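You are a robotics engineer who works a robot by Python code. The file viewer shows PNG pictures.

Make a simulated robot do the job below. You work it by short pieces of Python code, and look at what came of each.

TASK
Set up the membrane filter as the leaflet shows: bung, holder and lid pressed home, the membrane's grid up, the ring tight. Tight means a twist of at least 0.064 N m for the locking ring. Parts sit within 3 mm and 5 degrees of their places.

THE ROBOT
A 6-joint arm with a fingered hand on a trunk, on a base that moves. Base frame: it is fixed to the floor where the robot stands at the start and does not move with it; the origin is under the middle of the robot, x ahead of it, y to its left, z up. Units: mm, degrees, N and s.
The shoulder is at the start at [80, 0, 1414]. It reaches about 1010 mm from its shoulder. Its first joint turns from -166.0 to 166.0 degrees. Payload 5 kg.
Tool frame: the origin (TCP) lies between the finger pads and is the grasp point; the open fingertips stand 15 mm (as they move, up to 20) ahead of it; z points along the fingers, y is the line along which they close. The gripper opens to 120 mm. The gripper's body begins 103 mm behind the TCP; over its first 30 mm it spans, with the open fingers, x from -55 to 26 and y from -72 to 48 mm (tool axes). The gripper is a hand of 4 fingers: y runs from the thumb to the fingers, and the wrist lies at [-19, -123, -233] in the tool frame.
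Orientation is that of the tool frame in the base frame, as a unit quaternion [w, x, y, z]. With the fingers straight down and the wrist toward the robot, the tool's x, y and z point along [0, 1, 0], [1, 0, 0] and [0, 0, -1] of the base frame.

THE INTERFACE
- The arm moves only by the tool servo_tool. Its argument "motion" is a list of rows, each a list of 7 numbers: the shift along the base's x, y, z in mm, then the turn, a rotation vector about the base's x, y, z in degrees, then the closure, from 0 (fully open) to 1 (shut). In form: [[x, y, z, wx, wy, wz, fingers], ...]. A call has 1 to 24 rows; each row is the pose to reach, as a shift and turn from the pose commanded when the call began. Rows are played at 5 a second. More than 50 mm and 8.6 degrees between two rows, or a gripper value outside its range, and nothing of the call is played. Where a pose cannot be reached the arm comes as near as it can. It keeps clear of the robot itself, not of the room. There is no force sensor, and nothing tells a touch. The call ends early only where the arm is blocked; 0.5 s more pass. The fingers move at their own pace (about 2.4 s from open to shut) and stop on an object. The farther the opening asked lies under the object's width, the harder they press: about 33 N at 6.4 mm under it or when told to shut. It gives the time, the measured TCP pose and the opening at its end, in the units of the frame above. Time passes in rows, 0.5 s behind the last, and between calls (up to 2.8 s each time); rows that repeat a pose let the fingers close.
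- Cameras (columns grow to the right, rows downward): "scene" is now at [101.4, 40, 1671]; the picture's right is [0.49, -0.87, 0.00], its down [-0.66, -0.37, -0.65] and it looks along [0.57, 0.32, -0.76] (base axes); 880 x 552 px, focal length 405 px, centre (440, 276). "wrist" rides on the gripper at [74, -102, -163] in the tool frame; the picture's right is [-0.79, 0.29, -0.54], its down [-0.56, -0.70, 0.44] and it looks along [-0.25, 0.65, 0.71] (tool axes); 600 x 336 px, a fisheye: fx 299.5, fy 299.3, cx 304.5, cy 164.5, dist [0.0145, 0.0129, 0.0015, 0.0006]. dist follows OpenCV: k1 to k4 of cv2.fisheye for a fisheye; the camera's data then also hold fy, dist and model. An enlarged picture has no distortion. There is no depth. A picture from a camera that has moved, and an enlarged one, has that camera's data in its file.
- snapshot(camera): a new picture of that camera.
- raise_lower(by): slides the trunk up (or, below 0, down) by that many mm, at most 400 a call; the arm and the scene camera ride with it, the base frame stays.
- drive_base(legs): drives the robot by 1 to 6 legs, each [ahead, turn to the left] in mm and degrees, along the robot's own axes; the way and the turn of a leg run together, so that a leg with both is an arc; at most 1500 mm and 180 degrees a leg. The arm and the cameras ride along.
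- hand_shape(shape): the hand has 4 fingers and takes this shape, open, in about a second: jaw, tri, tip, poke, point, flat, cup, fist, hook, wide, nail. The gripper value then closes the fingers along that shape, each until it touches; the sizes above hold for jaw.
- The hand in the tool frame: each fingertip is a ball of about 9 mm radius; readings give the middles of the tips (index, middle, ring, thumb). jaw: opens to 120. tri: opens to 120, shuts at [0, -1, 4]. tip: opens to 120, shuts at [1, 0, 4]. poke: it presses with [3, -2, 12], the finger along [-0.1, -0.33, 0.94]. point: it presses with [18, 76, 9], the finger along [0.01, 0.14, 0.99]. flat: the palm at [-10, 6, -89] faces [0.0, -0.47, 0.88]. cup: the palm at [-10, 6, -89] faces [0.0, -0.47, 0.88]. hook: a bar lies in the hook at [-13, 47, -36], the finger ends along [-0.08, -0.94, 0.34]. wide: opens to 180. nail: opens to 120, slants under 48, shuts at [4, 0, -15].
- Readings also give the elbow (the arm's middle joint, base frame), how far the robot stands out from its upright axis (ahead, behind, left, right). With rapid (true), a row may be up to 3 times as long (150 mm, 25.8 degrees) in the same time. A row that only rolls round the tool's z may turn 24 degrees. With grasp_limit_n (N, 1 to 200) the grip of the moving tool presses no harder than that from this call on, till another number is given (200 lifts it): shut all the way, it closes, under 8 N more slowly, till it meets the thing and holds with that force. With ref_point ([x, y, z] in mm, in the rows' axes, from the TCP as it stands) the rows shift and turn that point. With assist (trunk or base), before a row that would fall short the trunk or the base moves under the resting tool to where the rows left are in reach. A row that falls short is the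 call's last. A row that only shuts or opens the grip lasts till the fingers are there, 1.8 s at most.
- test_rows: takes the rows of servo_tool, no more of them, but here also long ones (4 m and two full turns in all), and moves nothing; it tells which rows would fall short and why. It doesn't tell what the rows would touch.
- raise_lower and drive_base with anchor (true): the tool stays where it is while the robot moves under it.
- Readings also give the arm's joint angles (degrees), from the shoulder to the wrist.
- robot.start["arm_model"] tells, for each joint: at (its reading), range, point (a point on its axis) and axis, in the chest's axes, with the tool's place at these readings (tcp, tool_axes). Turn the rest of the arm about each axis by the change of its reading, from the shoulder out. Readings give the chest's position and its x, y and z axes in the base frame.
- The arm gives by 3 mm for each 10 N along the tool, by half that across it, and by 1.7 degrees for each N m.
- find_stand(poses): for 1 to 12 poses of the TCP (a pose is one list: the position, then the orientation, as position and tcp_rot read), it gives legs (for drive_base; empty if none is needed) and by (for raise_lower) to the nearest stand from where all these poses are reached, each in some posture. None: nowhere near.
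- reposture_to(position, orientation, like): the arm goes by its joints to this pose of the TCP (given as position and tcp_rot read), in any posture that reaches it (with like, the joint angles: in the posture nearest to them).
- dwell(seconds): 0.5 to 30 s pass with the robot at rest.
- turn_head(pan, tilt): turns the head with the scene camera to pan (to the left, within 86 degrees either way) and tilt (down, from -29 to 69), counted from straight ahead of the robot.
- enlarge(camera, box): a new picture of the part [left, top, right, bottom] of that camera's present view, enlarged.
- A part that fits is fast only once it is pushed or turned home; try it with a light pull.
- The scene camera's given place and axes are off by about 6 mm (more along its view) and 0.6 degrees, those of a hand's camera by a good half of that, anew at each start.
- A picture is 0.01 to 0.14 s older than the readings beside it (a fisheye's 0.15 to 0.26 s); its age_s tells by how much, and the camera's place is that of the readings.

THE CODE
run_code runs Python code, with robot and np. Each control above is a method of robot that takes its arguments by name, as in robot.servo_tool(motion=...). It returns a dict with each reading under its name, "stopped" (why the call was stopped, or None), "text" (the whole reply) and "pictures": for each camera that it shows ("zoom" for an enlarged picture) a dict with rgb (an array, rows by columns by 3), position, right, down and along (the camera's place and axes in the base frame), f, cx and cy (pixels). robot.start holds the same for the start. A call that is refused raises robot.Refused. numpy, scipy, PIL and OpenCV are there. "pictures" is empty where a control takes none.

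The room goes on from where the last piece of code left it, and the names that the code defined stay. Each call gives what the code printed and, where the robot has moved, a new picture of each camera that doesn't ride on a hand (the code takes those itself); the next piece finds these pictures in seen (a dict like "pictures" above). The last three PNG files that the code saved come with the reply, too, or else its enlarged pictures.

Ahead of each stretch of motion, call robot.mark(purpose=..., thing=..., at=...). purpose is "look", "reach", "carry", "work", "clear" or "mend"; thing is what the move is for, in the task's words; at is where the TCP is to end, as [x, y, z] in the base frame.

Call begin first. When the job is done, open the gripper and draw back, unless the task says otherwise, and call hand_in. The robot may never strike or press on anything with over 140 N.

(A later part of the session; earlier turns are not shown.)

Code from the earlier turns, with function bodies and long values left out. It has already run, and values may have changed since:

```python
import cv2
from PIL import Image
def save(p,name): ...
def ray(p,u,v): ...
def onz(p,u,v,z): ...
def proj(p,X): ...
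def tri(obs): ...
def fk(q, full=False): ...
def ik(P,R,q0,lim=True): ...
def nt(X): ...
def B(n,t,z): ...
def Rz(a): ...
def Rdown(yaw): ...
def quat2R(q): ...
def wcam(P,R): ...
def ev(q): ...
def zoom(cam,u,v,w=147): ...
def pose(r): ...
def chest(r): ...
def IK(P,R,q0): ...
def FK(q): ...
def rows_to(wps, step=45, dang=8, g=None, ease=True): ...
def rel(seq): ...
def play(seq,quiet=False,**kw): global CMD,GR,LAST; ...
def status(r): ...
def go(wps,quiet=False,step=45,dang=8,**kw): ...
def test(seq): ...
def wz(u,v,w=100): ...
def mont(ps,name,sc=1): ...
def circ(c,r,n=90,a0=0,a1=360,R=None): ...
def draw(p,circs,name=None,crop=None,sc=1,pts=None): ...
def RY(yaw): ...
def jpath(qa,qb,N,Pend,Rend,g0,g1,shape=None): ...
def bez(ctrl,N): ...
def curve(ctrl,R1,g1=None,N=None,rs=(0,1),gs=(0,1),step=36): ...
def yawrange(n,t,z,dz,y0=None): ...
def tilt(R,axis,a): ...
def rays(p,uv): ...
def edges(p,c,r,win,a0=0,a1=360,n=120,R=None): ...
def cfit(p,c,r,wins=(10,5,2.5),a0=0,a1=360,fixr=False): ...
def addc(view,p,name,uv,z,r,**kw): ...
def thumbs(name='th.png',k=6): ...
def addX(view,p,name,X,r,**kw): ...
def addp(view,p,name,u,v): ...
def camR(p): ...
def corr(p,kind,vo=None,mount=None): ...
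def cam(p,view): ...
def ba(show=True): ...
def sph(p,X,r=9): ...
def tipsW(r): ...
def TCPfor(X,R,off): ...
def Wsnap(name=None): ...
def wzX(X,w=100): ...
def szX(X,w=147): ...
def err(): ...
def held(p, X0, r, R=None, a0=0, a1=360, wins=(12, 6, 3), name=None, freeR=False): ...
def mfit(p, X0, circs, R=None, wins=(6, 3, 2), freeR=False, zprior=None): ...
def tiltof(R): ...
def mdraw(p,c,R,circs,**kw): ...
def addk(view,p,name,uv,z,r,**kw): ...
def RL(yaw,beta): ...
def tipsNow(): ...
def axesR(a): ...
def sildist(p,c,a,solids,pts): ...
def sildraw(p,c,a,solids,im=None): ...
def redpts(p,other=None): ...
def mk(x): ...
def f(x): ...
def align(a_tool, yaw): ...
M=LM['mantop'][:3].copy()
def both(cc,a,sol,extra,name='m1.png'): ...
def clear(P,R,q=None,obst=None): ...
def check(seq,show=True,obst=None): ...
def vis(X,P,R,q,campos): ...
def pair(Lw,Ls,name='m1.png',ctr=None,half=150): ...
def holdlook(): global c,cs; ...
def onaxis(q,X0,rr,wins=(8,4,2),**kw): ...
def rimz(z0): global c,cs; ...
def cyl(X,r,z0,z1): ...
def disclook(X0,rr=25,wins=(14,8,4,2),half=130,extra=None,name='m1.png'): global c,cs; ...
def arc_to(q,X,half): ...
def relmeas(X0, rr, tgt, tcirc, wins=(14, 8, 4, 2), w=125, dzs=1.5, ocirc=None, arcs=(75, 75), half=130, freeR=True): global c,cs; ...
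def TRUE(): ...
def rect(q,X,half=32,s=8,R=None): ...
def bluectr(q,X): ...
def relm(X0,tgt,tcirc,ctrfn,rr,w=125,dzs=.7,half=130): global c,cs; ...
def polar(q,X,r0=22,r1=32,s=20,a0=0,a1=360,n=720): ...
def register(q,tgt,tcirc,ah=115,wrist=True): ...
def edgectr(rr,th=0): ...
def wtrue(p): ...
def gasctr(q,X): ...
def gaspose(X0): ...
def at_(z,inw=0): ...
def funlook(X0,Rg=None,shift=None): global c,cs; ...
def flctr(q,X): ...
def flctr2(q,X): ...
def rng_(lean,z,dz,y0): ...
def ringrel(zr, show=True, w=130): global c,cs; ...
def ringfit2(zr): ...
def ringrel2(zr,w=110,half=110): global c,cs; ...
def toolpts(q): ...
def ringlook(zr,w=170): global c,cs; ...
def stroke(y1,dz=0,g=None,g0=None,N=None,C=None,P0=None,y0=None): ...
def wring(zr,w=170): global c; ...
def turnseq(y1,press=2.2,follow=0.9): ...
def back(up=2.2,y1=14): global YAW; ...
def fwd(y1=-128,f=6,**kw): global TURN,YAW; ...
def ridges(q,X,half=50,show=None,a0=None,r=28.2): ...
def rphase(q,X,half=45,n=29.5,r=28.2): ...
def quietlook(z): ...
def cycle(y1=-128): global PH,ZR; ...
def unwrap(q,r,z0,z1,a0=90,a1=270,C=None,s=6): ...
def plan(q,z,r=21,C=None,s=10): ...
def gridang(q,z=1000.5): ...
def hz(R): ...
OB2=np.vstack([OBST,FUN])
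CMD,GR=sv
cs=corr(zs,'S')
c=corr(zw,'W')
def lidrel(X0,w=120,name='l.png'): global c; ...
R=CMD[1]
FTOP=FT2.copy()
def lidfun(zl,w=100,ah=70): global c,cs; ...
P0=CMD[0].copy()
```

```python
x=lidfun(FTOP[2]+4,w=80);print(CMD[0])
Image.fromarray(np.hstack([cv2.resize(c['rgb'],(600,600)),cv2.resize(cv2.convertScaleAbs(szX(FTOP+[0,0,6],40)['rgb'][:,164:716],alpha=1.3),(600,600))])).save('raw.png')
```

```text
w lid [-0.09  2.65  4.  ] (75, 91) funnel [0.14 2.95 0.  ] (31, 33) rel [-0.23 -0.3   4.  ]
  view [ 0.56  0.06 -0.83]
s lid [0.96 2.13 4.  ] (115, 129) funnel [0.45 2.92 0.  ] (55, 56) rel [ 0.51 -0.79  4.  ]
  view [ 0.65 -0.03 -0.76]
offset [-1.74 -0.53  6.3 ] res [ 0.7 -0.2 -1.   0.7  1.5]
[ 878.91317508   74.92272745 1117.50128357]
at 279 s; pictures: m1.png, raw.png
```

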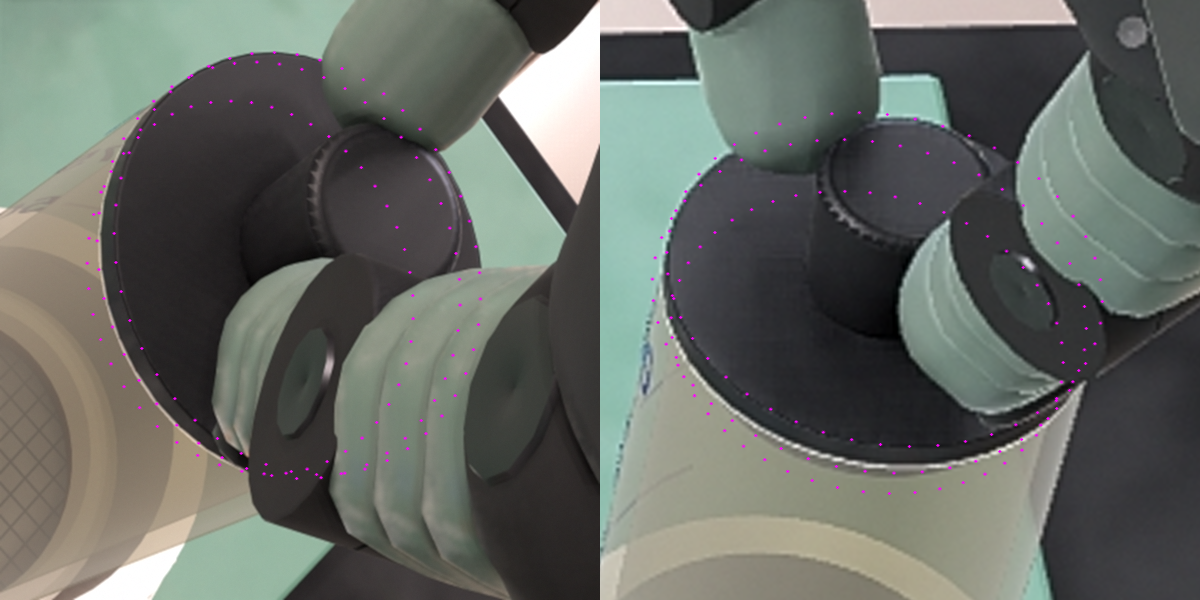

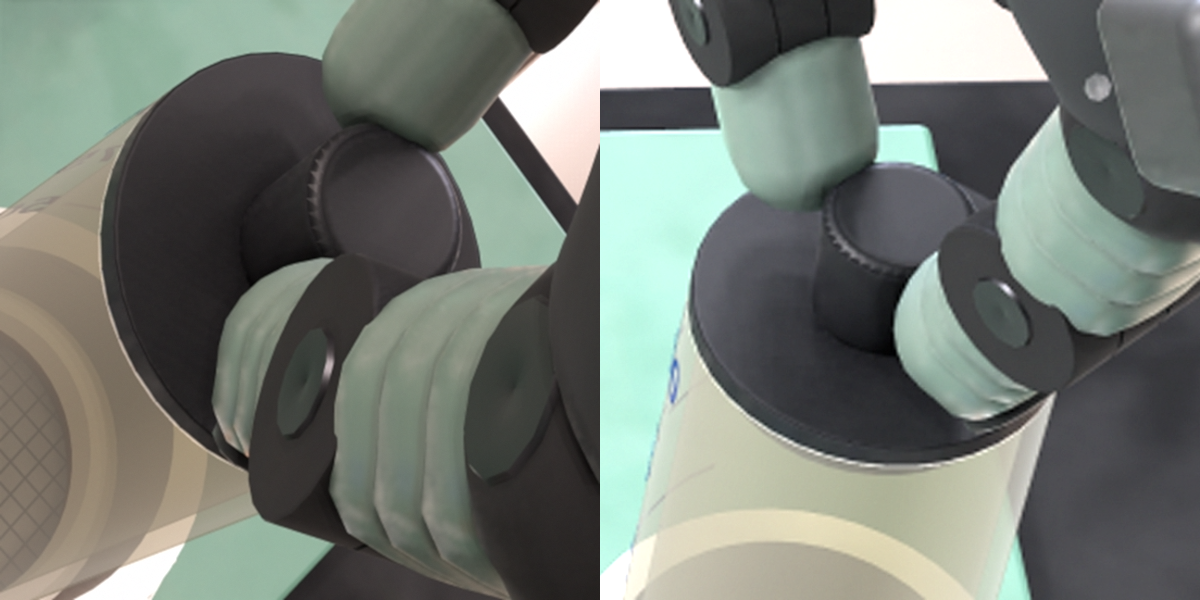

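```python
robot.mark(purpose='clear',thing='lid',at=(CMD[0]+[0,0,8]).round(1).tolist())
P0=CMD[0].copy()
r=play([(P0,R,0.62),(P0+[0,0,8],R,0.5)],grasp_limit_n=200)
```

```text
t 281.6 pos [ 878.3   74.4 1126.1] err [-0.6 -0.5  0.6] rot err [ 0.16 -0.2   0.06] w 56.7 tips [[-0.5, 38.0, 4.5], [-10.4, -4.3, -56.1], [-32.5, -8.8, -66.0], [-0.3, -39.9, 3.3]] q [30.5, 31.2, 0.0, 100.1, 31.3, -105.6, -40.3] chest [212.0, 73.9, 1491.6]
at 282 s; pictures: scene
```

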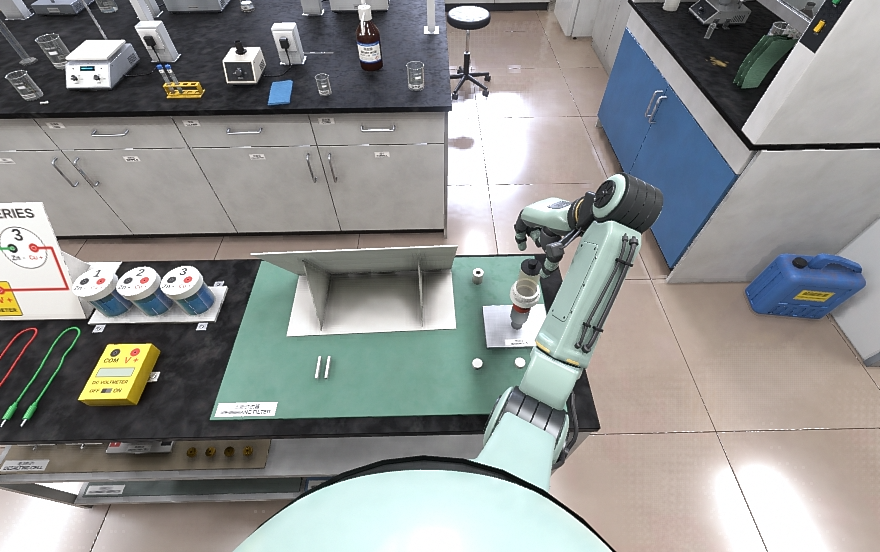

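```python
def final():
    global cs
    X=np.r_[M[:2],1025.2];zs=szX(X+[0,0,12]);cs=corr(zs,'S');print('reg',register(cs,M,[(0,21),(12,21)],ah=80,wrist=False)[:2])
    a=np.degrees(np.arctan2(*(cs['position']-X)[1::-1]));CIR=[(0,22.7,0,360),(0,28,0,360),(-13,32.8,a-90,a+90),(-29,32.8,a-85,a+85)]
    h=max([mfit(cs,X+[i,j,0],CIR,wins=(3,2),zprior=X[2]) for i in (-1,0,1) for j in (-1,0,1,2)],key=lambda h:h[2][0]);hf=mfit(cs,h[0],CIR,wins=(2,1.5),zprior=X[2],freeR=True)
    LC=[(0,22,a+95,a+265),(-3.3,22,a-85,a+85)];XL=np.r_[M[:2],1099.2]
    t=max([mfit(cs,XL+[i,j,0],LC,wins=(3,2),zprior=XL[2]) for i in (-1,0,1,2) for j in (-1,0,1,2,3)],key=lambda h:h[2][0])
    print('ring',(h[0]-[*M[:2],0]).round(2),h[2],'tilt',tiltof(hf[1]),'lid',(t[0]-[*M[:2],0]).round(2),t[2],'phase',rphase(cs,h[0],n=30),'grid',gridang(cs))
    L=[circ(h[0]+[0,0,k[0]],k[1],30,k[2],k[3]) for k in CIR]+[circ(t[0]+[0,0,k[0]],k[1],24,k[2],k[3]) for k in LC]
    u,v=proj(cs,X+[0,0,12]);draw(cs,L,name='f.png',crop=(int(u-200),0,int(u+200),552),sc=2)
final()
```

```text
reg (array([ 0.02, -0.07, -0.  ]), (88, 90))
ring [  -0.      0.47 1025.2 ] (335, 341) tilt [-0.14  0.41] lid [   0.41    1.54 1099.2 ] (82, 98) phase (5.89, 1225, np.float64(30.6)) grid 23.5
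at 282 s; pictures: f.png
```

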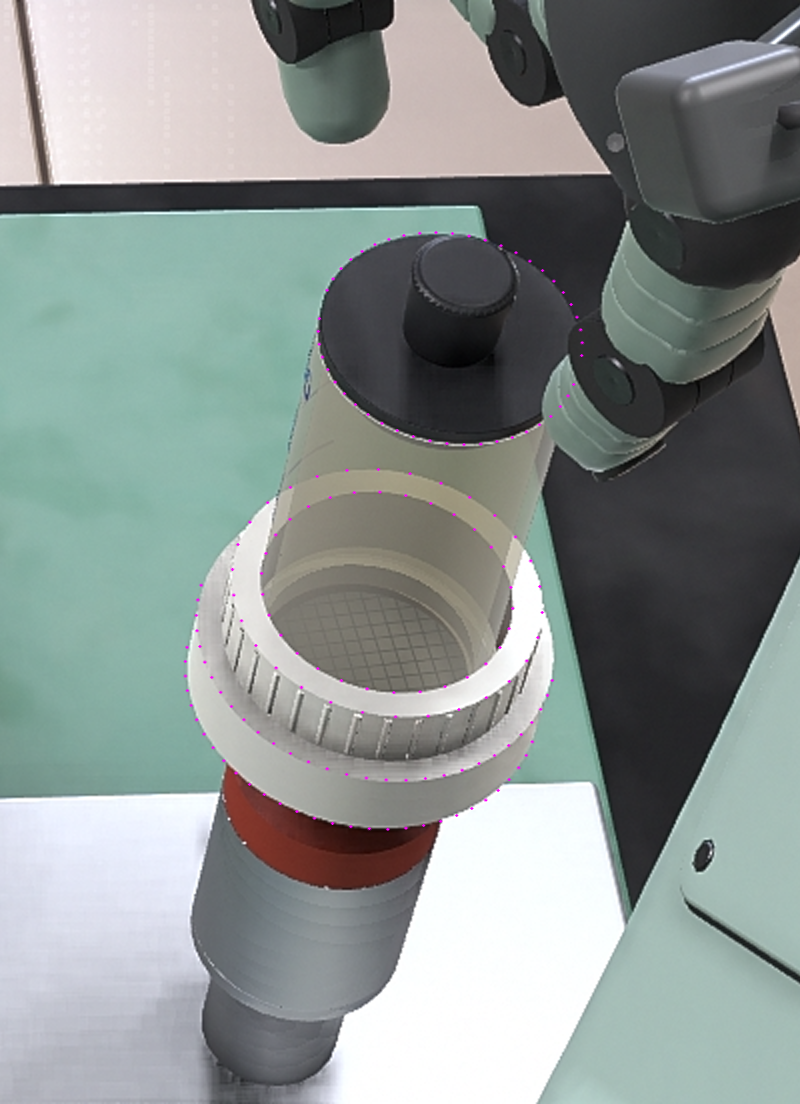

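```python
LIDP=np.vstack([circ(np.r_[M[:2],z_],r_,16) for z_,r_ in ((1099.5,22),(1107,9),(1115,9))]);OB3=np.vstack([OB2,LIDP])
Pe=B(745,-340,1135)
seq=curve([CMD[0]+[0,0,42],B(815,-260,1160),Pe],RY(10),0.0,rs=(.3,1),gs=(.2,1),step=30)
ok,cl=check(seq,obst=OB3);t_=robot.test_rows(motion=rel(seq))['text'];print(t_)
if ok and cl>10 and t_.startswith('every row'):
    robot.mark(purpose='clear',thing='lid',at=Pe.round(1).tolist());r=play(seq)
```

```text
[ 857. -198. 1144.] [  31.   33.  101.   32. -108.  -39.] e 0.0 clear 27 14 step 20 0.0 0.5
[ 841. -220. 1154.] [  34.   33.  102.   34. -110.  -40.] e 0.0 clear 27 14 step 29 0.0 0.47
[ 820. -248. 1155.] [  38.   33.  103.   34. -112.  -41.] e 0.0 clear 36 14 step 35 2.4 0.37
[ 798. -276. 1151.] [  41.   32.  104.   34. -112.  -41.] e 0.0 clear 59 14 step 37 3.8 0.26
[ 776. -303. 1145.] [  45.   31.  105.   34. -111.  -41.] e 0.0 clear 85 14 step 35 3.6 0.15
[ 758. -325. 1140.] [  48.   30.  105.   34. -111.  -41.] e 0.0 clear 107 10 step 29 3.0 0.06
[ 745. -340. 1135.] [  50.   30.  105.   34. -110.  -41.] e 0.0 clear 123 10 step 21 2.2 0.0
ok True worst clearance 27
every row is in reach
fingertips at the last pose, as now bent (base frame): [[846.0, -84.0, 1131.0], [814.0, -113.0, 1192.0], [820.0, -135.0, 1202.0], [777.0, -120.0, 1132.0]]
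t 283.4 pos [ 810.9 -103.7 1137.5] err [-1.7 -2.   2.5] rot err [ 0.17 -0.37 -0.23] w 103.1 tips [[0.6, 59.4, 5.4], [-10.4, -4.3, -56.1], [-32.5, -8.8, -66.0], [-0.1, -61.6, 3.4]] q [50.3, 29.5, 0.0, 105.3, 34.3, -110.3, -41.2] chest [212.0, 73.6, 1491.6]
at 283 s; pictures: scene
```

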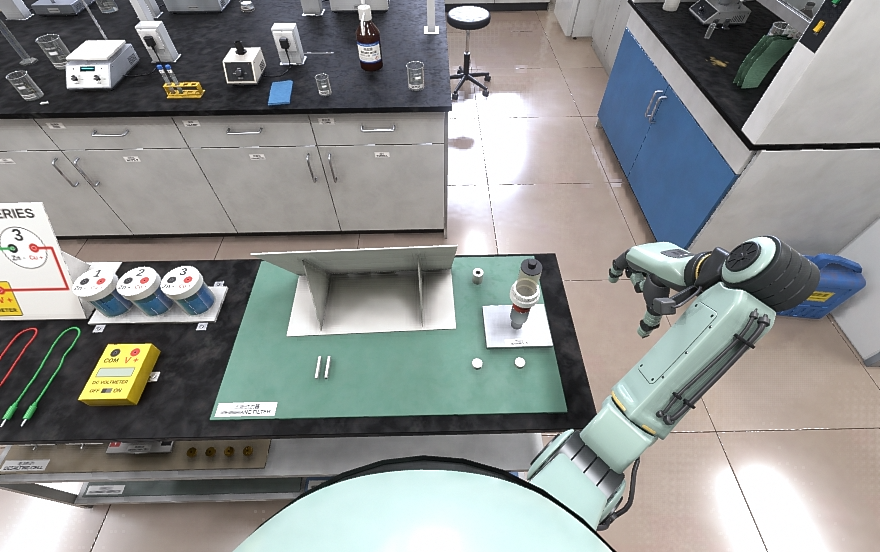

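```python
final()
za=robot.enlarge(camera='scene',box=[200,215,600,466])['pictures']['zoom'];Image.fromarray(za['rgb']).save('mat.png')
try:
    zw=wzX(np.r_[M[:2],1020],200);Image.fromarray(zw['rgb']).save('w.png')
except Exception as e: print(e)
```

```text
reg (array([-0.05, -0.13, -0.  ]), (85, 85))
ring [  -0.01    0.46 1025.2 ] (335, 336) tilt [-0.13  0.43] lid [   0.51    1.68 1099.2 ] (93, 109) phase (6.18, 949, np.float64(30.2)) grid 23.5
at 284 s; pictures: f.png, mat.png, w.png
```

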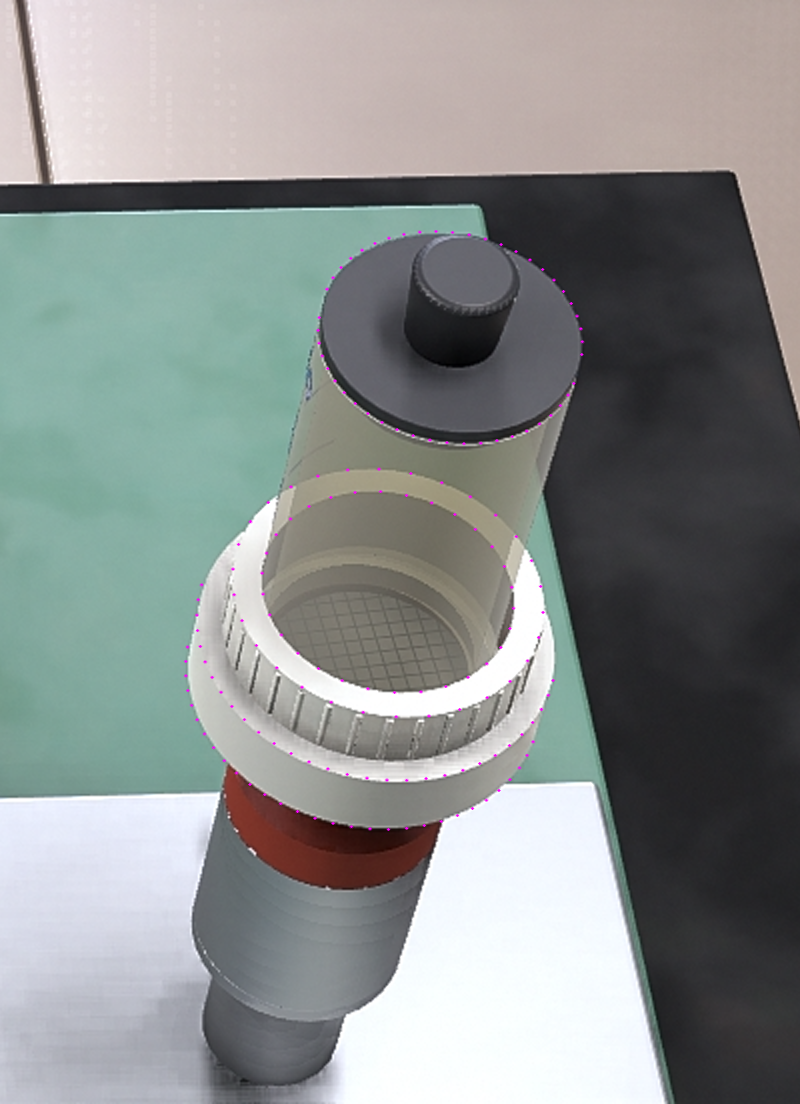

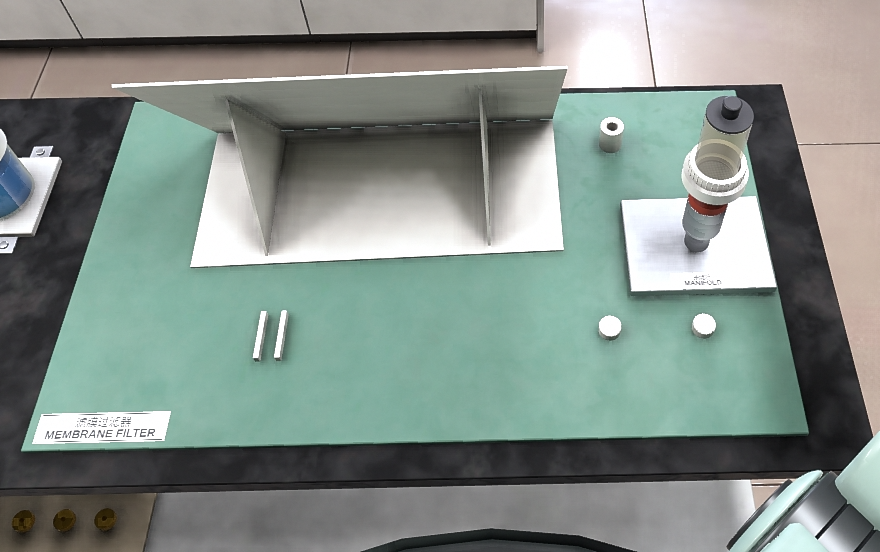

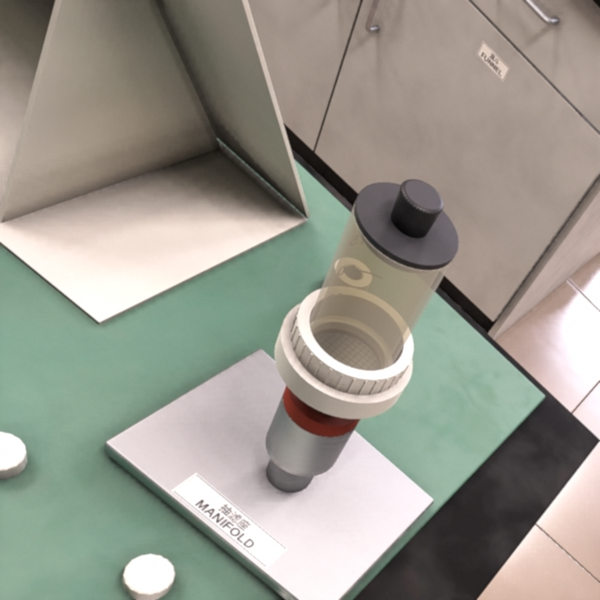

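Request:
hand_in()

```text
Handed in.
```

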